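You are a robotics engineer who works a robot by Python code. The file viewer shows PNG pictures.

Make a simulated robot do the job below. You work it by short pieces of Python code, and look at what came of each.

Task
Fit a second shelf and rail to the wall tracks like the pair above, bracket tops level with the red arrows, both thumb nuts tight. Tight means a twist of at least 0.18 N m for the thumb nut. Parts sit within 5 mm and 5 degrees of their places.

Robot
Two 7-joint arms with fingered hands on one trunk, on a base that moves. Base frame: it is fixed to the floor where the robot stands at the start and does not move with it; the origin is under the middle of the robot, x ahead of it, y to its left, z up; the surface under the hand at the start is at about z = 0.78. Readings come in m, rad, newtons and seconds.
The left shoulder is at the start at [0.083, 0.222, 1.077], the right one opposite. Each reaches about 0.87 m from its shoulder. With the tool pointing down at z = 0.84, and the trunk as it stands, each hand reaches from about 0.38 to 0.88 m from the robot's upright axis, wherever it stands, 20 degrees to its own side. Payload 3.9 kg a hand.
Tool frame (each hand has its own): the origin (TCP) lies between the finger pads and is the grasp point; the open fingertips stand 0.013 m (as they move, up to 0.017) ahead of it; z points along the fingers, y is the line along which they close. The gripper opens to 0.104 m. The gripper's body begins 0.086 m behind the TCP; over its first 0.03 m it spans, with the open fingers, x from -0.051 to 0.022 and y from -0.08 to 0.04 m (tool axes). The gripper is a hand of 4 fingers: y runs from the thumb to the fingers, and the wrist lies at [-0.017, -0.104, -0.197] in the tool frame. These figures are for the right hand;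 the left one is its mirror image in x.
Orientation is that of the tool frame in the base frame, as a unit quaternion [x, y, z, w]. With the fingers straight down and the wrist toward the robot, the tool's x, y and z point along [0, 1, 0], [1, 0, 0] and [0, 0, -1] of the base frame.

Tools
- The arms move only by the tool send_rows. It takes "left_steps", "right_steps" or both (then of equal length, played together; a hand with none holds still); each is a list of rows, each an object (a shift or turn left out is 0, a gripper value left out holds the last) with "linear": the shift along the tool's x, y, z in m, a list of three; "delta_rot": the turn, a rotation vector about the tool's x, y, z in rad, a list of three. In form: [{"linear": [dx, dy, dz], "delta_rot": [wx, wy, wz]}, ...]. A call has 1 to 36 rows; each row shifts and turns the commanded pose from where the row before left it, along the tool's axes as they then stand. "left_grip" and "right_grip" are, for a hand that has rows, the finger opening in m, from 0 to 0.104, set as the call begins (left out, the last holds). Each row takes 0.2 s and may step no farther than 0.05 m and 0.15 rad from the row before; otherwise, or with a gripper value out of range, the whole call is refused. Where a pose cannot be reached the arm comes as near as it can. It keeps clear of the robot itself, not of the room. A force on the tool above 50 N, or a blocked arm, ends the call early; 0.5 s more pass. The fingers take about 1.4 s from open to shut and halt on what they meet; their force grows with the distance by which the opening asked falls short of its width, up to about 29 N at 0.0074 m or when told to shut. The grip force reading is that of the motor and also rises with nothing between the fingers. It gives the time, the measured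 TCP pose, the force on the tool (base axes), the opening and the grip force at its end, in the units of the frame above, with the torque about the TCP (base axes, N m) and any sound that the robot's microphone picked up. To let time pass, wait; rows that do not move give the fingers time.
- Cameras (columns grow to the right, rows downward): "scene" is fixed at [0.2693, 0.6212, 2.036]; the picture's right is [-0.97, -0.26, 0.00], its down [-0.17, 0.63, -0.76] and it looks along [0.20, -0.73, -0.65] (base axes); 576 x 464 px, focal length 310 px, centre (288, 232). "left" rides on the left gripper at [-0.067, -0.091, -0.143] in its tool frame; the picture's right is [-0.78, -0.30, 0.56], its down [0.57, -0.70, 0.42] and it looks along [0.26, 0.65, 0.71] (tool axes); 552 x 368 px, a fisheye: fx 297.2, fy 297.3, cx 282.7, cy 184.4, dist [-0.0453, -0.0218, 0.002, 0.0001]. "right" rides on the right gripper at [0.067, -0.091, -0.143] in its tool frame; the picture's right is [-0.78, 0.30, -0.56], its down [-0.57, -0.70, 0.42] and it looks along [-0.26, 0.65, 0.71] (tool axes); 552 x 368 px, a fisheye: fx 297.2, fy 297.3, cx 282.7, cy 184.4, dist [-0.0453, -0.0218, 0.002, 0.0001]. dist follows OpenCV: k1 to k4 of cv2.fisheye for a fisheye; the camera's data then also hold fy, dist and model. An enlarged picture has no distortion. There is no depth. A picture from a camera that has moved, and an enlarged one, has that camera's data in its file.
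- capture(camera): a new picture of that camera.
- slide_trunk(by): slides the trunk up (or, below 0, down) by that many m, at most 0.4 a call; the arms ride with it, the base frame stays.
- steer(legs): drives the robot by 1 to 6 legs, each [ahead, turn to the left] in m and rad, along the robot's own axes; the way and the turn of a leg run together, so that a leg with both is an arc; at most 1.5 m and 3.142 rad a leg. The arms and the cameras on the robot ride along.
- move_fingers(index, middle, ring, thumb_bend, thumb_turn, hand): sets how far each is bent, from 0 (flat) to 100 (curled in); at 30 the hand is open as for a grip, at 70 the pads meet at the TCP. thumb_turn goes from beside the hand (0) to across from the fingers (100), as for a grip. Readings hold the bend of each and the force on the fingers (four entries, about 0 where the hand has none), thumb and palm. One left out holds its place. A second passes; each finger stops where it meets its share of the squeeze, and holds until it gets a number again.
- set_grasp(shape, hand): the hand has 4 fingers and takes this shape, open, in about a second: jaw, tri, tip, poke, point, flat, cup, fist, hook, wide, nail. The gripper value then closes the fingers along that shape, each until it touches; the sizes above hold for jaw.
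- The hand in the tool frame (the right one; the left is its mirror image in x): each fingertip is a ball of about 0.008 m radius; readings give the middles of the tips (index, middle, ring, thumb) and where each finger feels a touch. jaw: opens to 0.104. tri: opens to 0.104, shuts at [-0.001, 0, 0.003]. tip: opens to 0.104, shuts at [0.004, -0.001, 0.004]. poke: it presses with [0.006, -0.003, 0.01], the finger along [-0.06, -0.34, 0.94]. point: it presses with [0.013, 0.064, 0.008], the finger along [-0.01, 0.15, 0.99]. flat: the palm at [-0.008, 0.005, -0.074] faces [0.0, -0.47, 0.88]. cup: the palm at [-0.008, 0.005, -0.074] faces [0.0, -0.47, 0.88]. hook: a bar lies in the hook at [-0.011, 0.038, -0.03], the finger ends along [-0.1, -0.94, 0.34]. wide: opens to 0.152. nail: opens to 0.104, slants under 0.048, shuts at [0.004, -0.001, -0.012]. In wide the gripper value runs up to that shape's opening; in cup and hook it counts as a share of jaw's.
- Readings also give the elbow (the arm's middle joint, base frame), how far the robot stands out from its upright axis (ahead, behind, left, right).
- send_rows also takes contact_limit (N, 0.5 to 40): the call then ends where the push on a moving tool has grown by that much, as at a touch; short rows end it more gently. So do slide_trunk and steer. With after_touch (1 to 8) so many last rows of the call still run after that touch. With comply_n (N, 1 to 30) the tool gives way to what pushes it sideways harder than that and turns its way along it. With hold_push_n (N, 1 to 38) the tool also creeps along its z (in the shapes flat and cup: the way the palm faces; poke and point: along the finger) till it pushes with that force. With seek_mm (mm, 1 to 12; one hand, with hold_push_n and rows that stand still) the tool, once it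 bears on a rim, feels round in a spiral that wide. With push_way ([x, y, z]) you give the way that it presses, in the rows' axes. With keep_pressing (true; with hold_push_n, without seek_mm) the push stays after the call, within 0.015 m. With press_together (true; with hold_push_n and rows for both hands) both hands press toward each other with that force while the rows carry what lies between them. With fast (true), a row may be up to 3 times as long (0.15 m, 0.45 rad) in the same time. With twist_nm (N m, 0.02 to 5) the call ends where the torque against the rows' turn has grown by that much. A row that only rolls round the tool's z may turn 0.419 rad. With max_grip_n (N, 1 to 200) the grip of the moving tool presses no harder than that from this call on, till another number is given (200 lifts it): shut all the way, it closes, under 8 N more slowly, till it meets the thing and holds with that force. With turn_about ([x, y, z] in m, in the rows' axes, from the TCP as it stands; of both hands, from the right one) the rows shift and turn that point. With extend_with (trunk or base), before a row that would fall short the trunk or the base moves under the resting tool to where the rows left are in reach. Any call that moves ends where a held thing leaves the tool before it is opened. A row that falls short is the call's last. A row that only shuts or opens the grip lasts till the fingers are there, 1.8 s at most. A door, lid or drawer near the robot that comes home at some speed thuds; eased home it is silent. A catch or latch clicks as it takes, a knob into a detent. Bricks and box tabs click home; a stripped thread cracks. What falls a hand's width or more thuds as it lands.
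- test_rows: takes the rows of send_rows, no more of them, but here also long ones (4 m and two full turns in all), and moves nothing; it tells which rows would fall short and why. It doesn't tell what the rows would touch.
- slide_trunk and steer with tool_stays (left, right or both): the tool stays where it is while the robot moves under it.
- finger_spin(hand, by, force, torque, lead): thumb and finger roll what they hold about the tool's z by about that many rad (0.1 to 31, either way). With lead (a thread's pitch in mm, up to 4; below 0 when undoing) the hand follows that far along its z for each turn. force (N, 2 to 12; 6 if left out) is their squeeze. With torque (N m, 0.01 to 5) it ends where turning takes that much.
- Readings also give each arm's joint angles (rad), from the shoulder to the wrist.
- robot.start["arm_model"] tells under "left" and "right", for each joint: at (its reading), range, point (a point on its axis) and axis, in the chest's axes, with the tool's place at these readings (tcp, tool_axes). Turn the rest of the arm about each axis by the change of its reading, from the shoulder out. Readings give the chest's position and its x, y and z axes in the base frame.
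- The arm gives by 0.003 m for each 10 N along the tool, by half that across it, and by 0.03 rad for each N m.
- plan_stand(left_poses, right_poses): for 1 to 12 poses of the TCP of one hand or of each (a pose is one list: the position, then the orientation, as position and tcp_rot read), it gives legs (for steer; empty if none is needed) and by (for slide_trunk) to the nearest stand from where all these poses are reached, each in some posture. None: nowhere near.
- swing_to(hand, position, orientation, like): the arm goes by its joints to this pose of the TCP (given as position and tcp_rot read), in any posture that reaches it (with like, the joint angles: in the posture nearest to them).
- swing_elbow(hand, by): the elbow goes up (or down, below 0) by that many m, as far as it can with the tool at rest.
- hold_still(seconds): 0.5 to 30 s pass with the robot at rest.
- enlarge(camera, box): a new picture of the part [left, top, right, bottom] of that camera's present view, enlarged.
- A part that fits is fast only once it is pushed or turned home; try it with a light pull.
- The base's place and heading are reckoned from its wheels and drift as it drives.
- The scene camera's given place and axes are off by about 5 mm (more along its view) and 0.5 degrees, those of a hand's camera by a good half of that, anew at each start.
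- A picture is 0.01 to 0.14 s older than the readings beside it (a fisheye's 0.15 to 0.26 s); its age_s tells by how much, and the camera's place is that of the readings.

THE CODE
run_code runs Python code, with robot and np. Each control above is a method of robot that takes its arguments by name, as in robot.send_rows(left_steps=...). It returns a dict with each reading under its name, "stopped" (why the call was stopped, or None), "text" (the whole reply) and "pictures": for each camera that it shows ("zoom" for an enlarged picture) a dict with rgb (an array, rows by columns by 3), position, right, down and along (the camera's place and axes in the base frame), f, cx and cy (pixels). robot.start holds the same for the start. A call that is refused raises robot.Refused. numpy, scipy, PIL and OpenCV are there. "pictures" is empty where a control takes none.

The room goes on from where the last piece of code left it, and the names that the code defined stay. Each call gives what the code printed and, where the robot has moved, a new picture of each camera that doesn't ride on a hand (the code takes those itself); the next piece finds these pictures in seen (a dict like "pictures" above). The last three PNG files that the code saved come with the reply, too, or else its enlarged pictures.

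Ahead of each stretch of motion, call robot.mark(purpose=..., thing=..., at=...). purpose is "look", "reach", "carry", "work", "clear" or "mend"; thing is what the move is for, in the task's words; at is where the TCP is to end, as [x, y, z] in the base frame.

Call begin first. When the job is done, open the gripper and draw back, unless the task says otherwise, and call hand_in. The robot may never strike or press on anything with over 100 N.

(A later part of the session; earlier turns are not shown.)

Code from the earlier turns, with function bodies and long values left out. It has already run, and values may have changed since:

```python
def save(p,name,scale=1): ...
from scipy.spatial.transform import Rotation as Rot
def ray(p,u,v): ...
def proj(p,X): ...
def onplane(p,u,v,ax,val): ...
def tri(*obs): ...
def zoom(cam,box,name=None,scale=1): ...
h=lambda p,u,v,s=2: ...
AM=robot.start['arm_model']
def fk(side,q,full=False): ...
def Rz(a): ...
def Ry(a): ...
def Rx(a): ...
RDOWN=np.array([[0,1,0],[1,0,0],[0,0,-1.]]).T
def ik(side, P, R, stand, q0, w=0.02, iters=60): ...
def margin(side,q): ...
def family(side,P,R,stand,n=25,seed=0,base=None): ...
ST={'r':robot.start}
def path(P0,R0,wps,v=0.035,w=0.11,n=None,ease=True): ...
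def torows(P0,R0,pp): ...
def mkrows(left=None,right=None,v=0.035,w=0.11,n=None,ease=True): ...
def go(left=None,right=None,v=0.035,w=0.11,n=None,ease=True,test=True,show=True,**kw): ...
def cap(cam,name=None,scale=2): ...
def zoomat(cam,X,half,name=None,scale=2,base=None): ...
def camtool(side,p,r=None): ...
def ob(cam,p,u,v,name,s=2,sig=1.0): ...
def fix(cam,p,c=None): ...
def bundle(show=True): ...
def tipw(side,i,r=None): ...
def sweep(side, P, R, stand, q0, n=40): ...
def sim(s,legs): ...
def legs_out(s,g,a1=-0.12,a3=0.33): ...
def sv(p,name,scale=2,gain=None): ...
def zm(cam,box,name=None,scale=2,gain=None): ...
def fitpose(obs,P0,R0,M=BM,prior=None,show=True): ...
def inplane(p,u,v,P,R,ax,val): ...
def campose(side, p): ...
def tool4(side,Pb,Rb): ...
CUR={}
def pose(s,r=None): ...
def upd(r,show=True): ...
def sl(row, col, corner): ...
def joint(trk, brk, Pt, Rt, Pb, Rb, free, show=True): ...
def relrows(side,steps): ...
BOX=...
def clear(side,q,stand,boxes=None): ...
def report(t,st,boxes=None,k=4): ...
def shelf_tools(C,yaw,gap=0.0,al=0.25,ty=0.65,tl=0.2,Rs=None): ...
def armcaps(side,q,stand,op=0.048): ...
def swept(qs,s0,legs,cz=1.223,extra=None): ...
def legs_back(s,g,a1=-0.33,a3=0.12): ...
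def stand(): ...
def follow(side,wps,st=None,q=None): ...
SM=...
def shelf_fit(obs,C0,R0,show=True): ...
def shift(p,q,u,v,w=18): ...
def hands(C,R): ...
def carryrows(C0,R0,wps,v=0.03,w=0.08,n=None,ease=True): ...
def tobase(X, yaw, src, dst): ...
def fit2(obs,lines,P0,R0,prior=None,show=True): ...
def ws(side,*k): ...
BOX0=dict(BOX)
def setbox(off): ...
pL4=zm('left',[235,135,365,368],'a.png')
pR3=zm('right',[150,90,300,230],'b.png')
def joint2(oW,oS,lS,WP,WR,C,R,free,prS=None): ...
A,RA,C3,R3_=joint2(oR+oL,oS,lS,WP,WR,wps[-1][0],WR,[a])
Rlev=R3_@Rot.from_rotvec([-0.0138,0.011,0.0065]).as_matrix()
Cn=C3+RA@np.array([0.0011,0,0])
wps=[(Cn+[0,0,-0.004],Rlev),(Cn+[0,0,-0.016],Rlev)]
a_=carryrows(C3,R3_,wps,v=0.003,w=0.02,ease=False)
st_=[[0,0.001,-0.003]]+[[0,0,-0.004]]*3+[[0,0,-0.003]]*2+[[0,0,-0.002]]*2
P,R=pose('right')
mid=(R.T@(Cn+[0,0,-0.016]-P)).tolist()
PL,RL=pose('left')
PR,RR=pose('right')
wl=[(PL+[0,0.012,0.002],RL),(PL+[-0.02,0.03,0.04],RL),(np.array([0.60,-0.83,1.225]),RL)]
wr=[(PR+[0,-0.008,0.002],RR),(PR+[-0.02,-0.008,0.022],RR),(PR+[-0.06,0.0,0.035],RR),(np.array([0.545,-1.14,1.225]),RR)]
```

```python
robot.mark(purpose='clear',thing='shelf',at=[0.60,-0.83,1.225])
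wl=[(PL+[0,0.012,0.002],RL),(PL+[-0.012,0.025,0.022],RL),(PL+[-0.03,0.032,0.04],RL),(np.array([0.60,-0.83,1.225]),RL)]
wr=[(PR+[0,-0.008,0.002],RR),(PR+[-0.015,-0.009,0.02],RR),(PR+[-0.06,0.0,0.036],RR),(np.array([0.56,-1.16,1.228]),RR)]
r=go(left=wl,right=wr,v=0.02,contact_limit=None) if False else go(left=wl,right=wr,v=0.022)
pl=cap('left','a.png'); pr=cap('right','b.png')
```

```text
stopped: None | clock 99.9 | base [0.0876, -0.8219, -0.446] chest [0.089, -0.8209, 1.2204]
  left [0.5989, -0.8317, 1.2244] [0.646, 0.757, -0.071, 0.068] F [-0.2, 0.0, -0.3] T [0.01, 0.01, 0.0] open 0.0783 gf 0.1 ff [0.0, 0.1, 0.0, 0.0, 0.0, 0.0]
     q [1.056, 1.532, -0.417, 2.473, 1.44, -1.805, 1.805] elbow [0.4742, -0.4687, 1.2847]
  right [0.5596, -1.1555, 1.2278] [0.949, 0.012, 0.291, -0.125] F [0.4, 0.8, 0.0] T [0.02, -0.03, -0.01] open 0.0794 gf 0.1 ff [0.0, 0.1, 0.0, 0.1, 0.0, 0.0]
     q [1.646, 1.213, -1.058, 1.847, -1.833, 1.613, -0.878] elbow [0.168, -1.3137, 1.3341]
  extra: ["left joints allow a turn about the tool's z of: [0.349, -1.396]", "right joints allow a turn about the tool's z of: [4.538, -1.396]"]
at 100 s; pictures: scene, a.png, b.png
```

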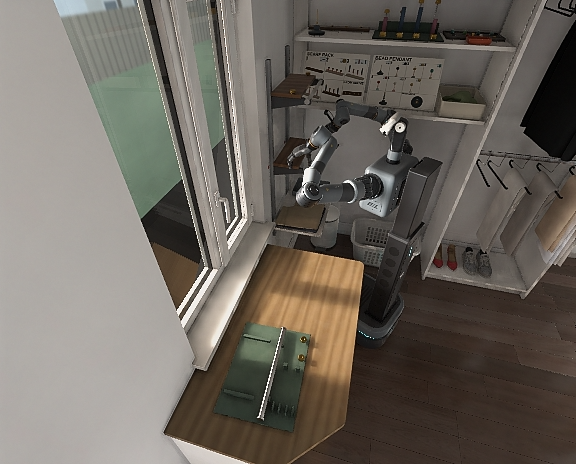

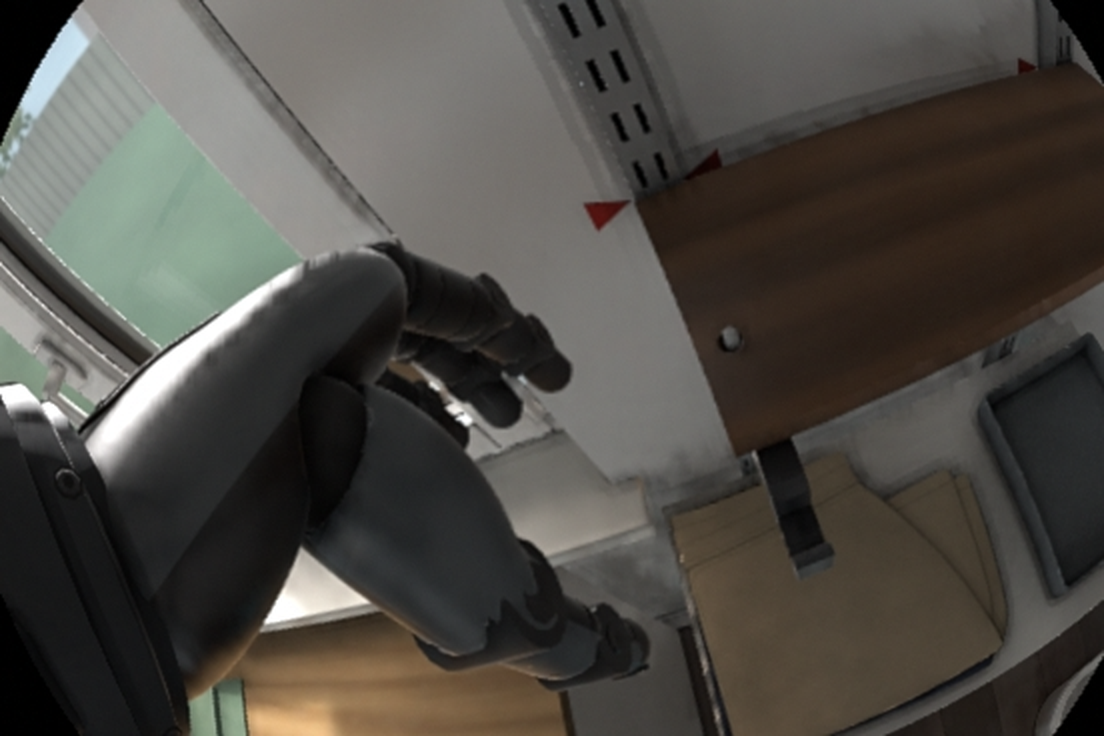

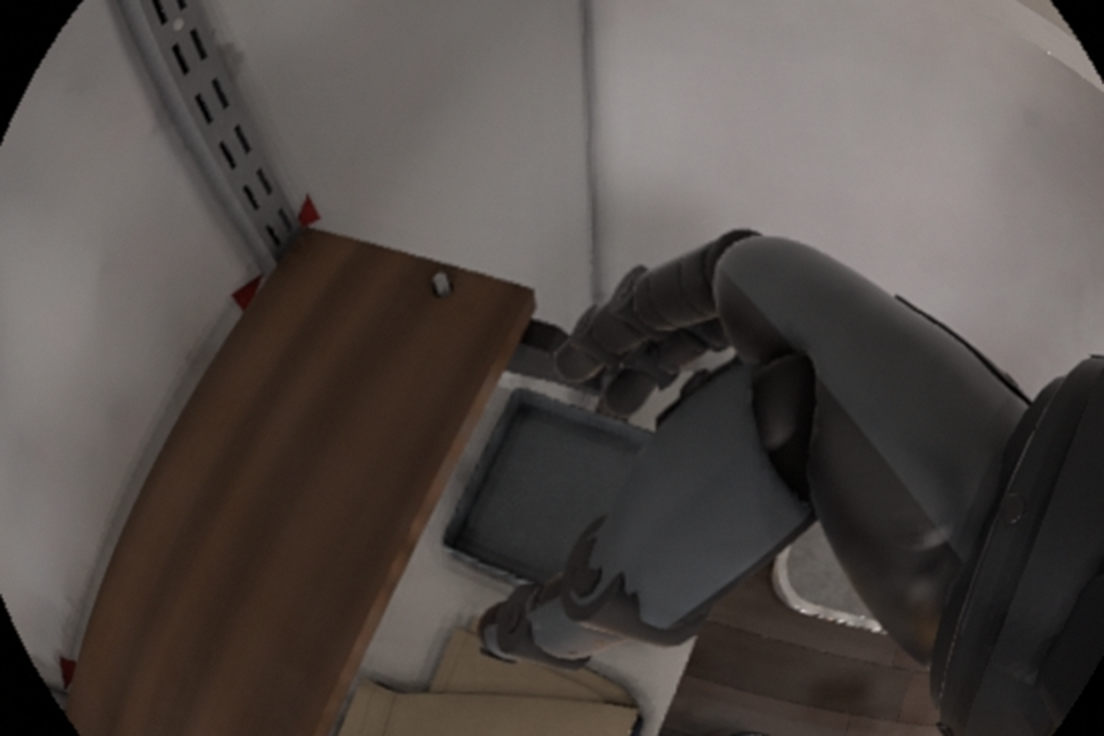

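```python
zL=fix('left',zm('left',[290,70,420,300],'a.png'))
zR=fix('right',zm('right',[110,80,290,200],'b.png'))
print(zL['rgb'].shape,zR['rgb'].shape)
print(SM)
```

```text
(552, 552, 3) (552, 552, 3)
{'BL': [0.075, 0.185, 0.008], 'BR': [0.075, -0.185, 0.008], 'FL': [-0.075, 0.185, 0.008], 'FR': [-0.075, -0.185, 0.008], 'hL': [-0.0325, 0.17, 0.008], 'hR': [-0.0325, -0.17, 0.008], 'BLb': [0.075, 0.185, -0.008], 'BRb': [0.075, -0.185, -0.008], 'FLb': [-0.075, 0.185, -0.008], 'FRb': [-0.075, -0.185, -0.008]}
at 100 s; pictures: a.png, b.png
```

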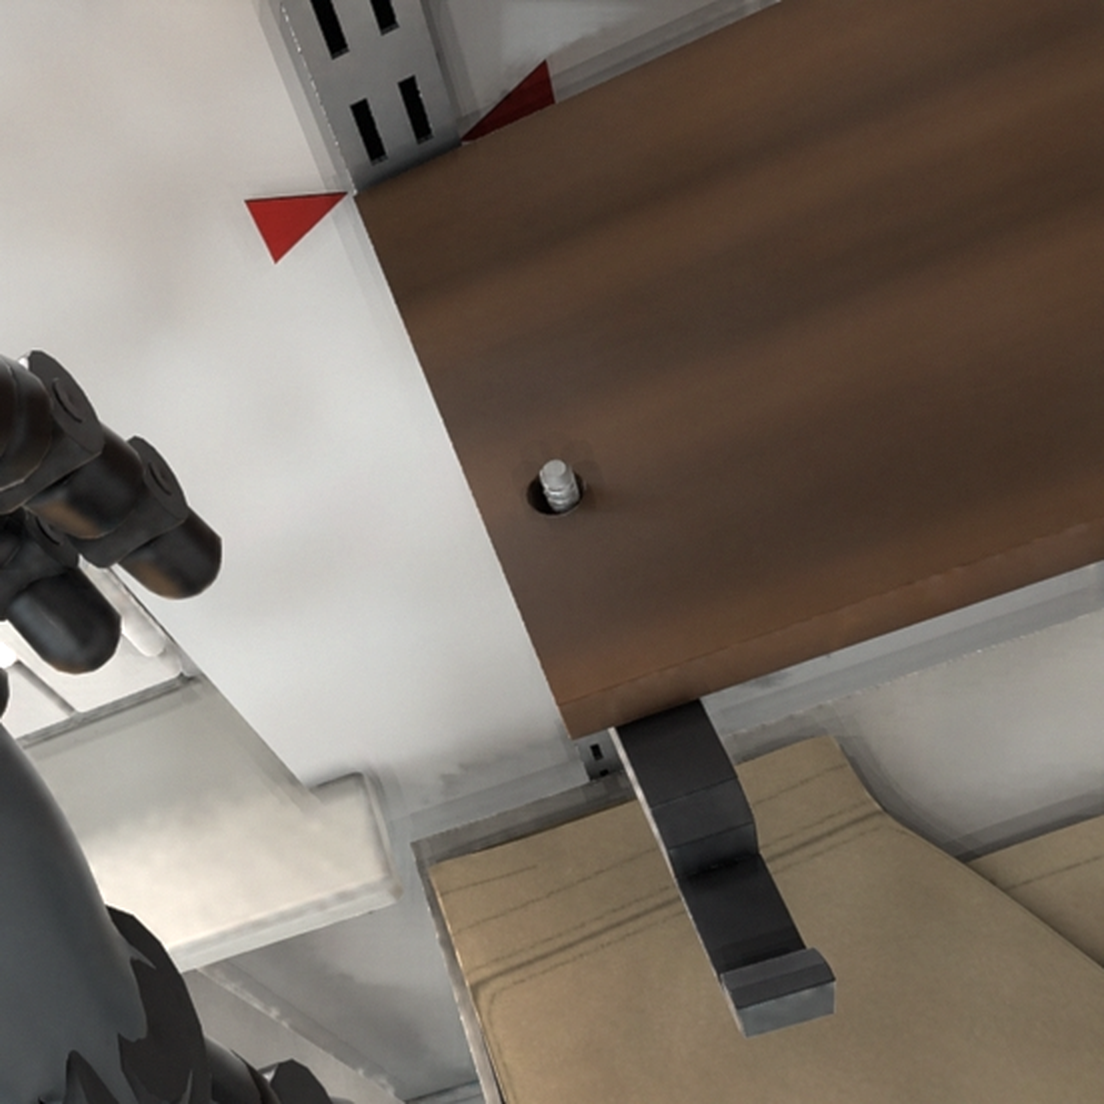

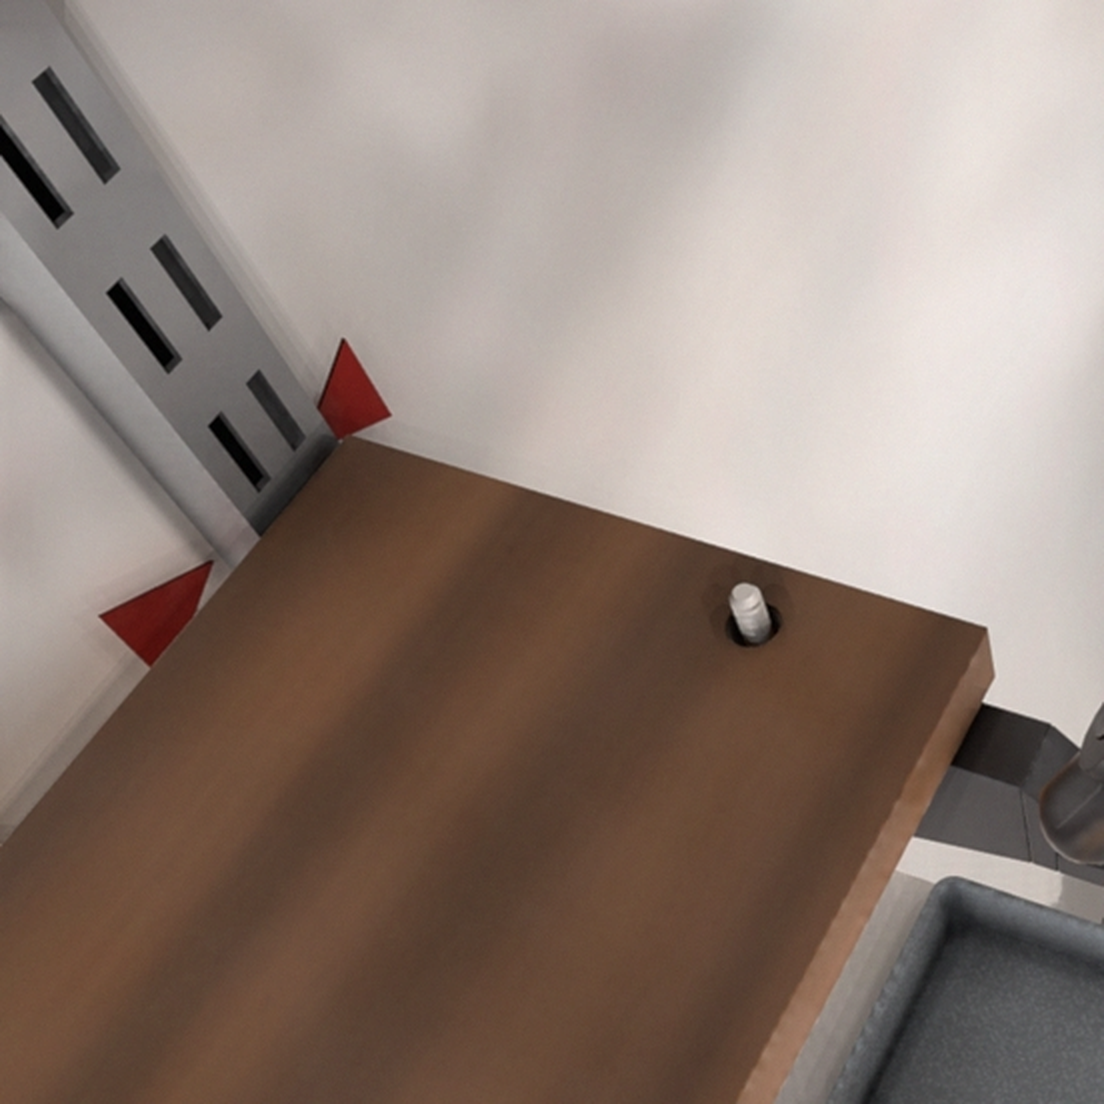

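```python
for nm,p,pts in (('L',zL,{'BL':(356,196),'FL':(559,706),'FLb':(571,740),'hole':(556.5,493),'stud':(556,469)}),('R',zR,{'BR':(346,436),'FR':(987,628),'FRb':(995,675),'hole':(753,624),'stud':(745,594)})):
    for k,(u,v) in pts.items():
        z={'FLb':1.1595,'FRb':1.1595,'stud':1.1845}.get(k,1.1755)
        print(nm,k,np.round(onplane(*h(p,u,v),2,z),4))
    print('cam',np.round(p['position'],3))
# slots for scale/height
print(np.round(ws('L',-2,0,0),4) if False else '')
```

```text
L BL [ 0.7711 -0.8861  1.1755]
L FL [ 0.6217 -0.8859  1.1755]
L FLb [ 0.6223 -0.8857  1.1595]
L hole [ 0.6645 -0.9004  1.1755]
L stud [ 0.6633 -0.9015  1.1845]
cam [ 0.523 -0.885  1.376]
R BR [ 0.773  -1.2571  1.1755]
R FR [ 0.6227 -1.2574  1.1755]
R FRb [ 0.6228 -1.2579  1.1595]
R hole [ 0.6657 -1.2427  1.1755]
R stud [ 0.6652 -1.2431  1.1845]
cam [ 0.532 -1.107  1.402]

at 100 s; pictures: none, as the robot has not moved
```

```python
print(AM['left']['range'],AM['right']['range'])
BOX0['shelf']=(np.array([0.620,-1.269,1.1595]),np.array([0.770,-0.897,1.1755])); setbox(np.array([0.002,0.0115,0]))
NB={k:v for k,v in BOX.items() if k not in('shelf','studL','studR','brL','brR')}
for st in [(0.09,-0.83,-0.46,1.221),(0.11,-0.85,-0.52,1.221)]:
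  print('stand',st)
  for side,P in (('left',[0.664,-0.901,1.2]),('right',[0.665,-1.243,1.2])):
    for yaw in np.radians([-100,-80,-60,-45,-30,-15,0,15]):
        R=Rz(yaw)@RDOWN
        q,e,W=ik(side,P,R,st,ST['r'][side+'_joint angles'])
        f=family(side,P,R,st,n=10,base=ST['r'][side+'_joint angles'])
        s=''
        if f: s=(f[0][0],f[0][1],clear(side,f[0][1],st,NB)[0])
        print(side,round(np.degrees(yaw)),round(e,4),round(margin(side,q).min(),2),q.round(2),clear(side,q,st,NB)[0],'| best',s)
```

```text
[[-1.15192, 2.96706], [-0.40143, 2.56563], [-2.56563, 2.56563], [0.03491, 2.51327], [-2.86234, 2.86234], [-2.00713, 2.00713], [-3.00197, 3.00197]] [[-1.15192, 2.96706], [-0.40143, 2.56563], [-2.56563, 2.56563], [0.03491, 2.51327], [-2.86234, 2.86234], [-2.00713, 2.00713], [-3.00197, 3.00197]]
stand (0.09, -0.83, -0.46, 1.221)
left -100 0.0 0.45 [ 1.03  1.19 -0.39  1.81  1.91 -1.56 -0.39] (0.043, 'barrel', 'wall') | best (np.float64(0.63), array([ 1.25,  1.37, -0.72,  1.81,  2.1 , -1.38, -0.47]), (0.042, 'barrel', 'wall'))
left -80 0.0 0.54 [ 0.98  1.28 -0.4   1.97  1.76 -1.42 -0.02] (0.052, 'palm', 'trkL') | best (np.float64(0.54), array([ 0.98,  1.28, -0.4 ,  1.97,  1.76, -1.42, -0.02]), (0.052, 'palm', 'trkL'))
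left -60 0.0001 0.41 [ 0.98  1.35 -0.44  2.1   1.56 -1.38  0.39] (0.036, 'knuck', 'trkL') | best (np.float64(0.42), array([ 0.93,  1.27, -0.36,  2.1 ,  1.51, -1.46,  0.39]), (0.038, 'knuck', 'trkL'))
left -45 0.0001 0.35 [ 1.02  1.36 -0.5   2.17  1.41 -1.44  0.7 ] (0.026, 'knuck', 'trkL') | best (np.float64(0.36), array([ 0.9 ,  1.18, -0.34,  2.16,  1.3 , -1.6 ,  0.67]), (0.028, 'knuck', 'trkL'))
left -30 0.0 0.31 [ 1.08  1.34 -0.58  2.2   1.29 -1.56  1.  ] (0.025, 'knuck', 'trkL') | best (np.float64(0.32), array([ 0.98,  1.21, -0.45,  2.19,  1.21, -1.67,  0.96]), (0.025, 'knuck', 'trkL'))
left -15 0.0001 0.3 [ 1.16  1.29 -0.67  2.21  1.2  -1.71  1.27] (0.03, 'knuck', 'trkL') | best (np.float64(0.3), array([ 1.16,  1.29, -0.67,  2.21,  1.2 , -1.71,  1.27]), (0.03, 'knuck', 'trkL'))
left 0 0.0 0.13 [ 1.25  1.22 -0.77  2.18  1.16 -1.88  1.53] (0.037, 'knuck', 'trkL') | best (np.float64(0.31), array([ 1.58,  1.38, -1.15,  2.21,  1.31, -1.67,  1.6 ]), (0.039, 'knuck', 'trkL'))
left 15 0.0002 0.02 [ 1.4   1.2  -0.93  2.13  1.22 -1.99  1.8 ] (0.036, 'knuck', 'trkL') | best (np.float64(0.16), array([ 1.62,  1.29, -1.18,  2.15,  1.33, -1.85,  1.85]), (0.036, 'knuck', 'trkL'))
right -100 0.0 0.11 [ 1.88  0.43 -1.37  0.5  -2.01  1.9  -1.57] (0.02, 'barrel', 'upBrR2') | best (np.float64(0.27), array([ 2.06,  0.39, -2.08,  0.49, -1.31,  1.73, -1.56]), (0.02, 'cam', 'wall'))
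right -80 0.0001 0.24 [ 1.84  0.63 -1.33  0.84 -1.99  1.76 -1.73] (0.032, 'barrel', 'upBrR') | best (np.float64(0.5), array([ 2.13,  0.59, -2.03,  0.83, -1.37,  1.51, -1.7 ]), (0.031, 'barrel', 'upBrR'))
right -60 0.0001 0.41 [ 1.78  0.77 -1.27  1.04 -1.96  1.6  -1.97] (0.027, 'barrel', 'upBrR') | best (np.float64(0.66), array([ 2.09,  0.76, -1.88,  1.03, -1.49,  1.35, -1.93]), (0.029, 'barrel', 'upBrR'))
right -45 0.0 0.54 [ 1.73  0.86 -1.23  1.12 -1.91  1.47 -2.19] (0.031, 'barrel', 'upBrR') | best (np.float64(0.74), array([ 2.06,  0.86, -1.83,  1.11, -1.47,  1.21, -2.16]), (0.029, 'barrel', 'upBrR'))
right -30 0.0 0.54 [ 1.67  0.91 -1.18  1.15 -1.82  1.35 -2.46] (0.039, 'knuck', 'trkR') | best (np.float64(0.56), array([ 1.95,  0.95, -1.67,  1.15, -1.48,  1.14, -2.44]), (0.038, 'barrel', 'upBrR'))
right -15 0.0 0.23 [ 1.62  0.94 -1.13  1.14 -1.69  1.26 -2.77] (0.035, 'knuck', 'trkR') | best (np.float64(0.24), array([ 1.7 ,  0.97, -1.29,  1.14, -1.58,  1.19, -2.77]), (0.036, 'knuck', 'trkR'))
right 0 0.0401 0.02 [ 1.56  0.93 -1.07  1.07 -1.56  1.23 -2.98] (0.033, 'knuck', 'trkR') | best 
right 15 0.1493 0.02 [ 1.47  0.83 -0.87  0.93 -1.55  1.32 -2.98] (0.014, 'barrel', 'closet') | best 
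stand (0.11, -0.85, -0.52, 1.221)
left -100 0.0 0.49 [ 0.84  1.37 -0.23  1.95  2.01 -1.52 -0.38] (0.043, 'barrel', 'wall') | best (np.float64(0.57), array([ 1.11,  1.59, -0.61,  1.95,  2.2 , -1.33, -0.48]), (0.043, 'barrel', 'wall'))
left -80 0.0 0.42 [ 0.76  1.49 -0.2   2.1   1.88 -1.36 -0.02] (0.052, 'palm', 'trkL') | best (np.float64(0.42), array([ 0.76,  1.49, -0.2 ,  2.1 ,  1.88, -1.36, -0.02]), (0.054, 'palm', 'trkL'))
left -60 0.0001 0.29 [ 0.75  1.58 -0.23  2.22  1.7  -1.29  0.39] (0.036, 'knuck', 'trkL') | best (np.float64(0.3), array([ 0.66,  1.14,  0.  ,  2.22,  1.43, -1.68,  0.39]), (0.039, 'knuck', 'trkL'))
left -45 0.0001 0.22 [ 0.8   1.6  -0.3   2.29  1.54 -1.35  0.72] (0.026, 'knuck', 'trkL') | best (np.float64(0.23), array([ 0.75,  1.53, -0.23,  2.29,  1.5 , -1.41,  0.72]), (0.026, 'knuck', 'trkL'))
left -30 0.0001 0.18 [ 0.9   1.56 -0.4   2.34  1.41 -1.49  1.03] (0.025, 'knuck', 'trkL') | best (np.float64(0.19), array([ 0.76,  1.31, -0.2 ,  2.32,  1.26, -1.71,  0.98]), (0.024, 'knuck', 'trkL'))
left -15 0.0 0.17 [ 1.02  1.49 -0.52  2.35  1.31 -1.68  1.31] (0.03, 'knuck', 'trkL') | best (np.float64(0.18), array([ 0.91,  1.35, -0.38,  2.33,  1.22, -1.8 ,  1.27]), (0.028, 'knuck', 'trkL'))
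left 0 0.0002 0.13 [ 1.13  1.41 -0.63  2.33  1.26 -1.87  1.57] (0.037, 'knuck', 'trkL') | best (np.float64(0.18), array([ 1.22,  1.47, -0.74,  2.33,  1.3 , -1.81,  1.59]), (0.035, 'knuck', 'trkL'))
left 15 0.0002 0.02 [ 1.33  1.38 -0.85  2.29  1.31 -1.99  1.85] (0.036, 'knuck', 'trkL') | best (np.float64(0.16), array([ 1.6 ,  1.48, -1.15,  2.3 ,  1.4 , -1.85,  1.88]), (0.035, 'knuck', 'trkL'))
right -100 0.0001 0.08 [ 1.9   0.4  -1.36  0.6  -1.98  1.93 -1.5 ] (0.018, 'barrel', 'upBrR2') | best (np.float64(0.27), array([ 2.11,  0.36, -2.05,  0.59, -1.29,  1.74, -1.49]), (0.02, 'cam', 'wall'))
right -80 0.0 0.22 [ 1.86  0.58 -1.32  0.91 -1.97  1.79 -1.68] (0.029, 'barrel', 'upBrR2') | best (np.float64(0.5), array([ 2.17,  0.55, -2.01,  0.89, -1.35,  1.51, -1.65]), (0.027, 'barrel', 'upBrR2'))
right -60 0.0001 0.39 [ 1.8   0.72 -1.27  1.1  -1.95  1.62 -1.92] (0.027, 'barrel', 'upBrR') | best (np.float64(0.65), array([ 2.12,  0.71, -1.86,  1.08, -1.48,  1.36, -1.88]), (0.029, 'barrel', 'upBrR'))
right -45 0.0 0.52 [ 1.75  0.8  -1.22  1.18 -1.9   1.49 -2.14] (0.029, 'barrel', 'upBrR') | best (np.float64(0.75), array([ 2.09,  0.81, -1.81,  1.17, -1.47,  1.22, -2.11]), (0.029, 'barrel', 'upBrR'))
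right -30 0.0002 0.6 [ 1.7   0.86 -1.18  1.22 -1.82  1.36 -2.4 ] (0.034, 'elbow', 'closet') | best (np.float64(0.62), array([ 1.98,  0.9 , -1.67,  1.21, -1.48,  1.14, -2.39]), (0.04, 'barrel', 'upBrR'))
right -15 0.0 0.29 [ 1.64  0.89 -1.13  1.2  -1.7   1.26 -2.71] (0.026, 'elbow', 'closet') | best (np.float64(0.3), array([ 1.74,  0.93, -1.31,  1.2 , -1.58,  1.19, -2.7 ]), (0.026, 'elbow', 'closet'))
right 0 0.0206 0.02 [ 1.59  0.89 -1.08  1.15 -1.56  1.22 -2.98] (0.023, 'elbow', 'closet') | best 
right 15 0.128 0.02 [ 1.48  0.8  -0.88  1.02 -1.55  1.31 -2.98] (0.016, 'barrel', 'closet') | best
at 100 s; pictures: none, as the robot has not moved
```

```python
print(robot.start['chest position'] if 'chest position' in robot.start else [k for k in robot.start])
for st in [(-0.06,-0.05,0,1.221),(-0.10,-0.05,0,1.221)]:
  print('stand',st)
  for side,P,yaws in (('left',[0.386,-0.0075,0.802],[-60,-45,-30,-15]),('right',[0.395,-0.091,0.802],[-15,0,15,30,45])):
    for yaw in np.radians(yaws):
        R=Rz(yaw)@RDOWN
        q=np.array(ST['r'][side+'_joint angles'])
        # follow from the present posture
        P0,R0=pose(side); s0=stand(); Pb,_=tobase(P0,0,s0,st); Rb=Rz(st[2]-s0[2])@R0
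        mm=9
        for PP,RR in path(Pb,Rb,[(np.array(P)+[0,0,0.1],R),(np.array(P),R)],0.02,0.08):
            q,e,W=ik(side,PP,RR,st,q); mm=min(mm,margin(side,q).min())
        print(side,round(np.degrees(yaw)),round(e,4),round(mm,2),round(margin(side,q).min(),2),q.round(2),W[3].round(2))
s0=stand()[:3]
qs={s:np.array(ST['r'][s+'_joint angles']) for s in ('left','right')}
for g in [(-0.08,-0.05,0.)]:
  for a1 in (-0.33,-0.25):
    legs=legs_back(np.array(s0),np.array(g),a1=a1); print(legs,swept(qs,s0,legs))
    s=np.array(s0)
    for l in legs: s=sim(s,[l]); print('  ',s.round(3))
```

```text
[0.001, -0.0001, 1.0721]
stand (-0.06, -0.05, 0, 1.221)
left -60 0.0 0.02 0.46 [ 0.13  0.55 -0.71  2.06  0.62 -1.11 -0.18] [0.07 0.31 0.97]
left -45 0.0 0.02 0.43 [ 0.15  0.62 -0.83  2.09  0.38 -1.05  0.24] [0.07 0.32 0.98]
left -30 0.0 0.02 0.42 [ 0.22  0.69 -0.97  2.09  0.15 -1.07  0.69] [0.09 0.33 0.99]
left -15 0.0 0.02 0.43 [ 0.36  0.74 -1.16  2.08  0.03 -1.19  1.15] [0.13 0.34 1.01]
right -15 0.0 0.33 0.33 [ 1.27  0.69 -1.67  1.88 -2.53  1.36 -1.16] [ 0.29 -0.37  1.18]
right 0 0.0 0.25 0.25 [ 1.23  0.79 -1.65  1.94 -2.61  1.19 -1.39] [ 0.28 -0.4   1.18]
right 15 0.0 0.23 0.23 [ 1.18  0.88 -1.61  1.97 -2.63  0.99 -1.66] [ 0.27 -0.43  1.18]
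right 30 0.0 0.27 0.31 [ 1.13  0.96 -1.57  1.94 -2.55  0.78 -2.  ] [ 0.25 -0.45  1.18]
right 45 0.0 0.28 0.54 [ 1.09  1.   -1.54  1.87 -2.32  0.57 -2.47] [ 0.24 -0.46  1.17]
stand (-0.1, -0.05, 0, 1.221)
left -60 0.0 0.02 0.55 [ 0.54  0.84 -1.06  1.96  0.8  -0.81  0.1 ] [0.13 0.36 1.05]
left -45 0.0 0.02 0.52 [ 0.51  0.84 -1.12  1.99  0.5  -0.84  0.53] [0.12 0.36 1.05]
left -30 0.0 0.02 0.51 [ 0.55  0.84 -1.22  2.    0.28 -0.94  0.94] [0.13 0.36 1.05]
left -15 0.0 0.02 0.51 [ 0.65  0.83 -1.35  2.    0.17 -1.09  1.33] [0.15 0.35 1.06]
right -15 0.0 0.36 0.36 [ 1.27  0.69 -1.64  1.76 -2.5   1.29 -1.25] [ 0.26 -0.37  1.18]
right 0 0.0 0.3 0.3 [ 1.24  0.78 -1.62  1.82 -2.56  1.11 -1.48] [ 0.24 -0.4   1.18]
right 15 0.0 0.31 0.31 [ 1.19  0.86 -1.58  1.83 -2.55  0.92 -1.76] [ 0.23 -0.42  1.18]
right 30 0.0 0.39 0.42 [ 1.14  0.92 -1.55  1.8  -2.44  0.7  -2.12] [ 0.22 -0.44  1.18]
right 45 0.0 0.31 0.35 [ 1.11  0.95 -1.54  1.71 -2.15  0.51 -2.65] [ 0.21 -0.45  1.17]
[[-0.33, -1.0127], [-0.5911, 0.0], [0.12, 1.4587]] [(0.024, ('right', 'elbow', 'closet')), (0.027, ('right', 'upper', 'closet')), (0.038, ('left', 'tips', 'shelf')), (0.04, ('right', 'fore', 'closet')), (0.05, ('left', 'tips', 'brL'))]
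   [-0.096 -0.564 -1.459]
   [-0.162  0.023 -1.459]
   [-0.08 -0.05  0.  ]
[[-0.25, -0.9614], [-0.6598, 0.0], [0.12, 1.4074]] [(0.024, ('right', 'elbow', 'closet')), (0.027, ('right', 'upper', 'closet')), (0.038, ('left', 'tips', 'shelf')), (0.04, ('right', 'fore', 'closet')), (0.046, ('left', 'tips', 'studL'))]
   [-0.057 -0.63  -1.407]
   [-0.164  0.021 -1.407]
   [-0.08 -0.05  0.  ]
at 100 s; pictures: none, as the robot has not moved
```

```python
NUT=np.array([-0.08,-0.06,0.])
legs=legs_back(np.array(stand()[:3]),NUT,a1=-0.30); print(legs,swept(qs,stand()[:3],legs))
robot.mark(purpose='reach',thing='thumb nuts',at=[0.386,-0.008,0.80])
r=upd(robot.steer(legs=legs))
if r['stopped'] is None:
    r=upd(robot.set_grasp(shape='tip',hand='left'),False); r=upd(robot.set_grasp(shape='tip',hand='right'))
    print(r['left_fingertips'],r['right_fingertips'],r['left_bend'],r['right_bend'])
pl=cap('left','a.png'); pr=cap('right','b.png')
```

```text
[[-0.3, -0.9911], [-0.607, 0.0], [0.12, 1.4371]] [(0.024, ('right', 'elbow', 'closet')), (0.027, ('right', 'upper', 'closet')), (0.038, ('left', 'tips', 'shelf')), (0.04, ('right', 'fore', 'closet')), (0.048, ('left', 'tips', 'brL'))]
stopped: None | clock 109.4 | base [-0.0872, -0.0513, -0.021] chest [-0.0858, -0.0533, 1.2198]
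  left [0.3833, 0.1462, 1.2262] [0.473, 0.876, -0.055, 0.082] F [-0.2, -0.3, 0.1] T [-0.01, 0.0, 0.04] open 0.0783 gf 0.0 ff [0.1, 0.0, 0.1, 0.0, 0.0, 0.0]
     q [1.056, 1.532, -0.414, 2.473, 1.443, -1.806, 1.806] elbow [0.1208, 0.4251, 1.2803]
  right [0.4818, -0.1635, 1.2291] [0.925, 0.213, 0.257, -0.183] F [0.2, 0.6, -0.3] T [0.02, 0.02, -0.01] open 0.0794 gf 0.0 ff [0.0, 0.0, 0.0, 0.1, 0.0, 0.0]
     q [1.646, 1.211, -1.058, 1.847, -1.831, 1.614, -0.88] elbow [0.193, -0.4682, 1.3336]
stopped: None | clock 111.7 | base [-0.0872, -0.0513, -0.022] chest [-0.0854, -0.0528, 1.2198]
  left [0.3831, 0.1474, 1.2259] [0.473, 0.876, -0.056, 0.081] F [-0.1, -0.4, -0.1] T [0.01, 0.02, 0.0] open 0.0925 gf 0.0 ff [0.0, 0.1, 0.0, 0.0, 0.0, 0.1]
     q [1.056, 1.532, -0.414, 2.473, 1.443, -1.806, 1.806] elbow [0.1208, 0.4251, 1.2803]
  right [0.4821, -0.1635, 1.2289] [0.925, 0.212, 0.258, -0.183] F [0.1, 0.4, -0.8] T [-0.02, -0.01, -0.02] open 0.1017 gf 0.0 ff [0.0, 0.0, 0.0, 0.0, 0.1, 0.0]
     q [1.646, 1.211, -1.058, 1.847, -1.831, 1.614, -0.88] elbow [0.1922, -0.4712, 1.3353]
[[-0.0119, 0.0584, 0.0029], [0.0116, -0.0036, -0.0458], [0.0304, -0.0078, -0.0537], [-0.0001, -0.0598, 0.001]] [[0.0118, 0.0582, 0.0036], [-0.0102, -0.0027, -0.0408], [-0.0297, -0.0069, -0.0501], [-0.0002, -0.0595, 0.0006]] [31.0, 93.0, 95.0, 35.0, 98.0] [30.0, 90.0, 93.0, 32.0, 98.0]
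at 114 s; pictures: scene, a.png, b.png
```

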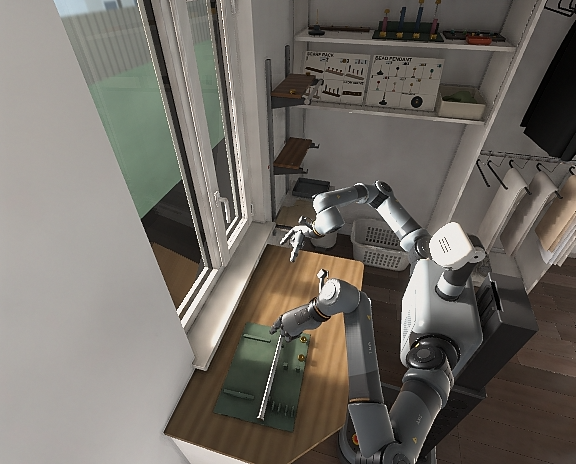

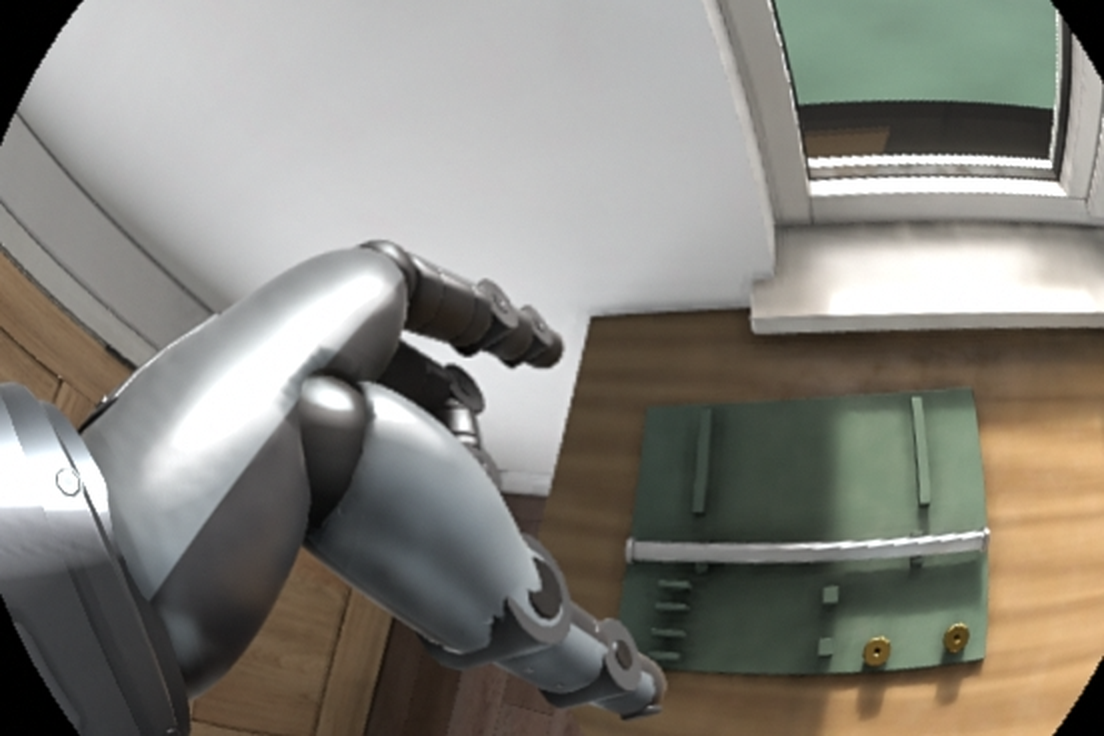

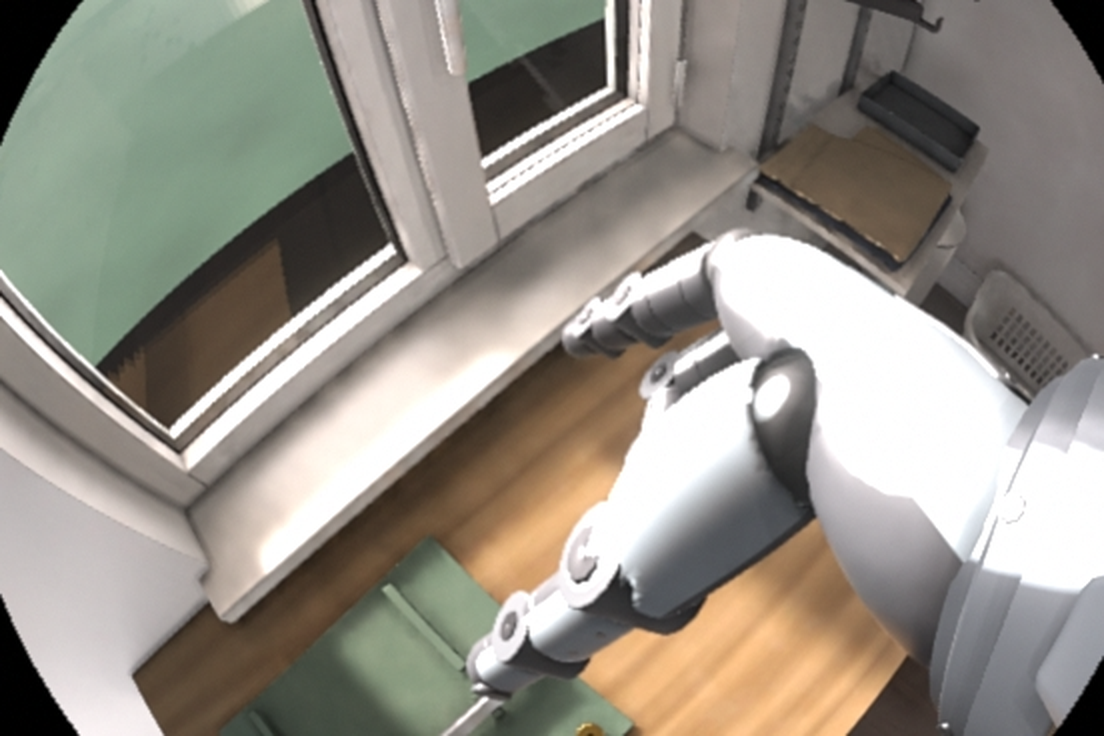

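```python
n1=fix('left',zm('left',[405,280,495,350],'a.png'))
r1=fix('left',zm('left',[305,190,505,350],'b.png'))
n2=fix('right',zm('right',[255,338,335,368],'c.png'))
```

```text
at 119 s; pictures: a.png, b.png, c.png
```

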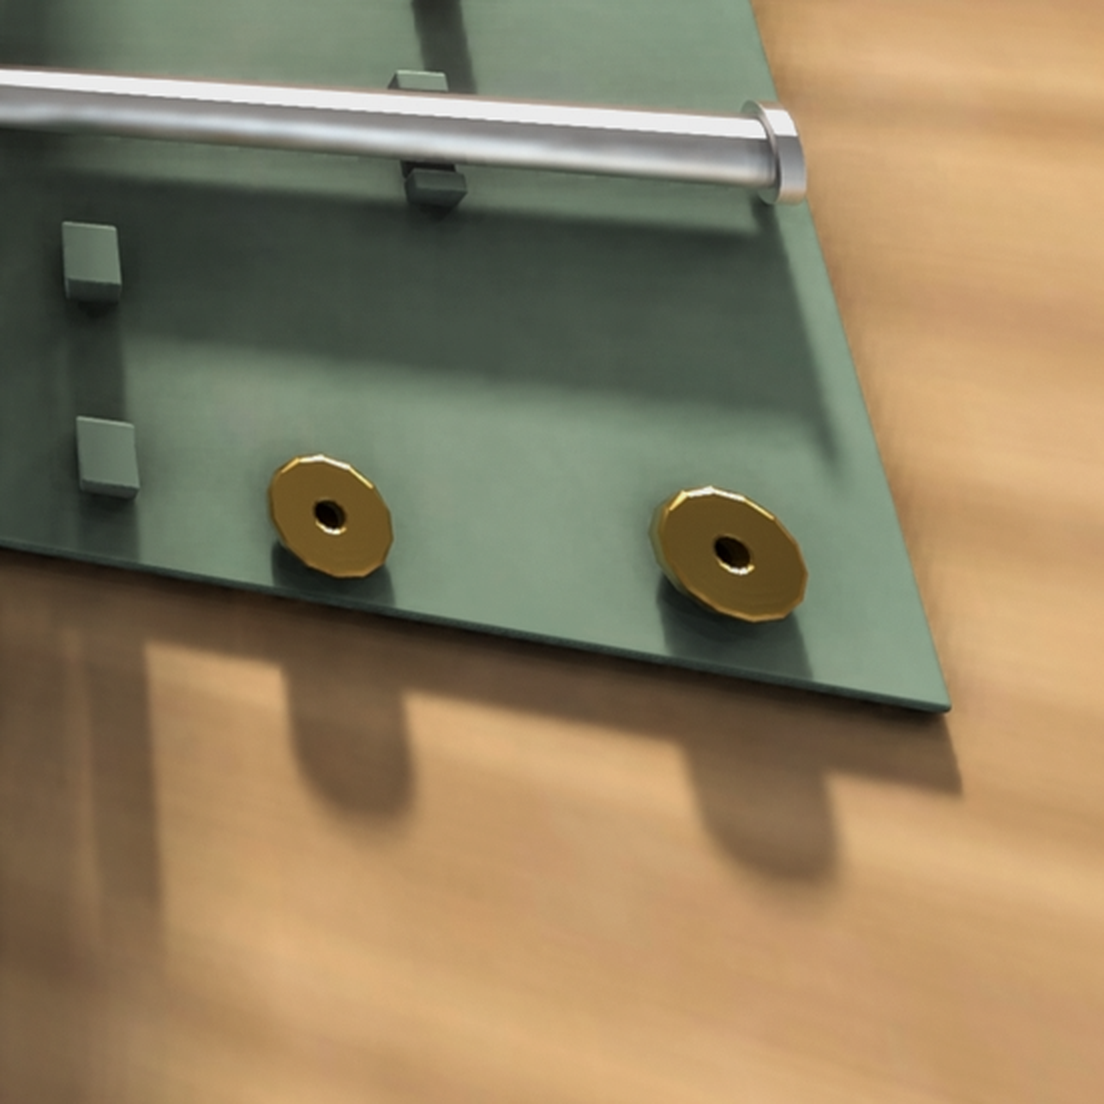

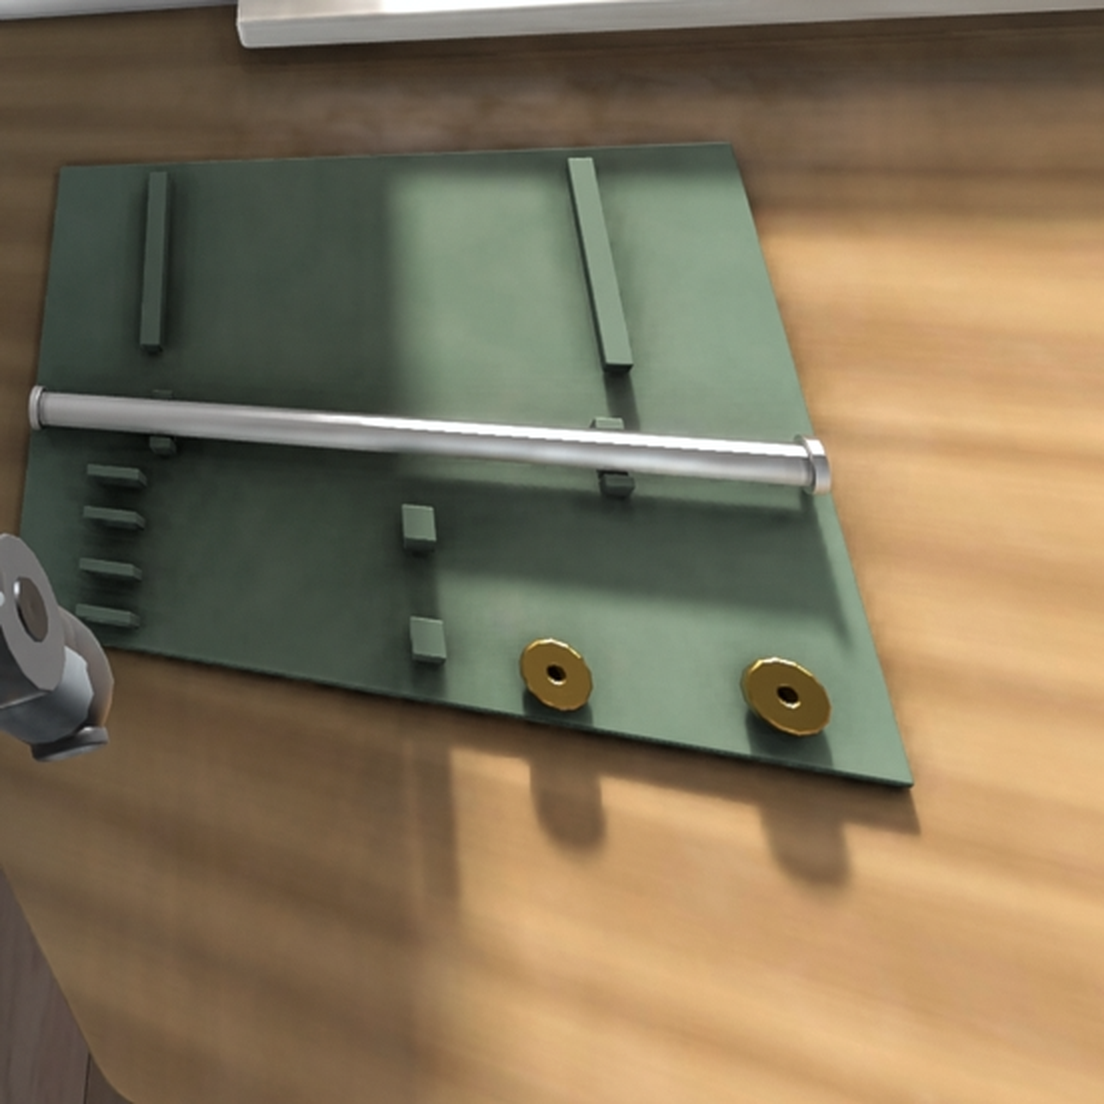

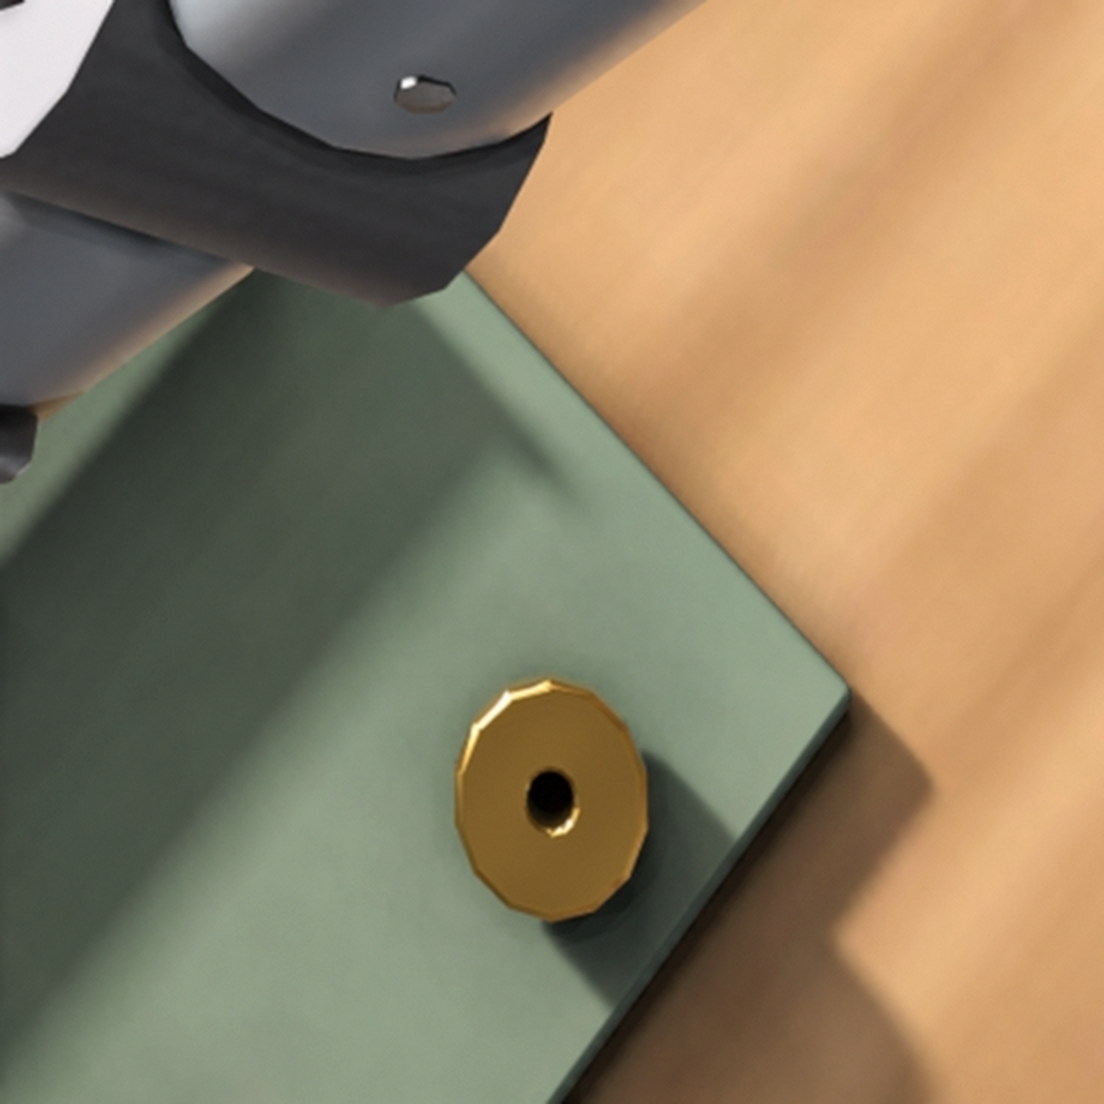

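```python
zt=0.8044
A=onplane(*h(n1,330,516),2,zt); B=onplane(*h(n1,733,554),2,zt); B2=onplane(*h(n2,552,802),2,zt)
print(A.round(4),B.round(4),B2.round(4))
print(tri([h(n1,733,554),h(n2,552,802)]) if 1 else 0)
def corners(p,C,uv,z):
    P=np.array([onplane(*h(p,u,v),2,z) for u,v in uv]); d=P[:,:2]-C[:2]
    a=np.degrees(np.arctan2(d[:,1],d[:,0])); r=np.linalg.norm(d,axis=1)
    m=np.degrees(np.angle(np.exp(1j*np.radians(a)*12).sum())/12)
    print('r',r.round(4),'ang',a.round(1),'corner phase',round(m,1)); return m
corners(n2,B2,[(551,678),(599,694),(635,732),(649,779),(648,801),(636,856),(597,909),(553,923),(506,911),(470,877),(455,824),(455,775),(471,722),(506,690)],zt-0.0007)
corners(n1,B,[(708,486),(744,494),(779,515),(802,545),(808,575),(803,600),(787,615),(753,622),(716,613),(683,592),(678,491)],zt-0.0007)
corners(n1,A,[(296,457),(323,454),(352,465),(378,489),(392,519),(392,544),(384,566),(364,577),(334,577),(303,562),(279,538),(266,495),(274,471)],zt-0.0007)
for u,v in [(36,408),(818,464)]: print(onplane(*h(r1,u,v),2,0.812).round(4))
for u,v in [(90,245),(106,448)]: print('block',onplane(*h(n1,u,v),2,0.82).round(4))
```

```text
[0.3802 0.0067 0.8044] [ 0.3911 -0.0762  0.8044] [ 0.389  -0.0782  0.8044]
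Traceback (most recent call last):
  File "code87", line 5, in <module>
    print(tri([h(n1,733,554),h(n2,552,802)]) if 1 else 0)
          ~~~^^^^^^^^^^^^^^^^^^^^^^^^^^^^^^^
  File "code3", line 28, in tri
    for p,u,v in obs:
        ^^^^^
ValueError: not enough values to unpack (expected 3, got 2)
at 119 s; pictures: none, as the robot has not moved
```

```python
print(tri(h(n1,733,554),h(n2,552,802)))
def corners(p,C,uv,z):
    P=np.array([onplane(*h(p,u,v),2,z) for u,v in uv]); d=P[:,:2]-C[:2]
    a=np.degrees(np.arctan2(d[:,1],d[:,0])); r=np.linalg.norm(d,axis=1)
    m=np.degrees(np.angle(np.exp(1j*np.radians(a)*12).sum())/12)
    print('r',r.round(4),'ang',a.round(1),'corner phase',round(m,1)); return m
corners(n2,B2,[(551,678),(599,694),(635,732),(649,779),(648,801),(636,856),(597,909),(553,923),(506,911),(470,877),(455,824),(455,775),(471,722),(506,690)],zt-0.0007)
corners(n1,B,[(708,486),(744,494),(779,515),(802,545),(808,575),(803,600),(787,615),(753,622),(716,613),(683,592),(678,491)],zt-0.0007)
corners(n1,A,[(296,457),(323,454),(352,465),(378,489),(392,519),(392,544),(384,566),(364,577),(334,577),(303,562),(279,538),(266,495),(274,471)],zt-0.0007)
for u,v in [(36,408),(818,464)]: print(onplane(*h(r1,u,v),2,0.812).round(4))
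for u,v in [(90,245),(106,448)]: print('block',onplane(*h(n1,u,v),2,0.82).round(4))
```

```text
(array([ 0.3901, -0.0774,  0.8024]), [0.0014, 0.0014])
r [0.0144 0.0144 0.0145 0.0141 0.0136 0.0132 0.0136 0.0138 0.0142 0.0146 0.0141 0.0141 0.0146 0.0144] ang [ -44.1  -72.6  -99.3 -122.4 -132.8 -161.2  162.9  135.9  108.4   83.3   57.8   34.6    7.9  -17.4] corner phase -12.5
r [0.0143 0.0146 0.015  0.0147 0.0138 0.0137 0.0136 0.0138 0.0144 0.0151 0.0145] ang [   9.8  -17.4  -44.   -69.4  -94.5 -119.2 -141.6 -172.7  159.6  134.4   36.3] corner phase 10.4
r [0.0141 0.0145 0.0145 0.0143 0.014  0.0137 0.0141 0.0139 0.0138 0.0138 0.0141 0.0142 0.0143] ang [  28.4    1.9  -23.9  -51.8  -79.6 -103.9 -128.1 -151.9  179.9  151.   123.5   83.1   56.6] corner phase 0.4
[0.4633 0.2698 0.812 ]
[ 0.4878 -0.0994  0.812 ]
block [0.4347 0.0619 0.82  ]
block [0.3835 0.0587 0.82  ]
at 119 s; pictures: none, as the robot has not moved
```

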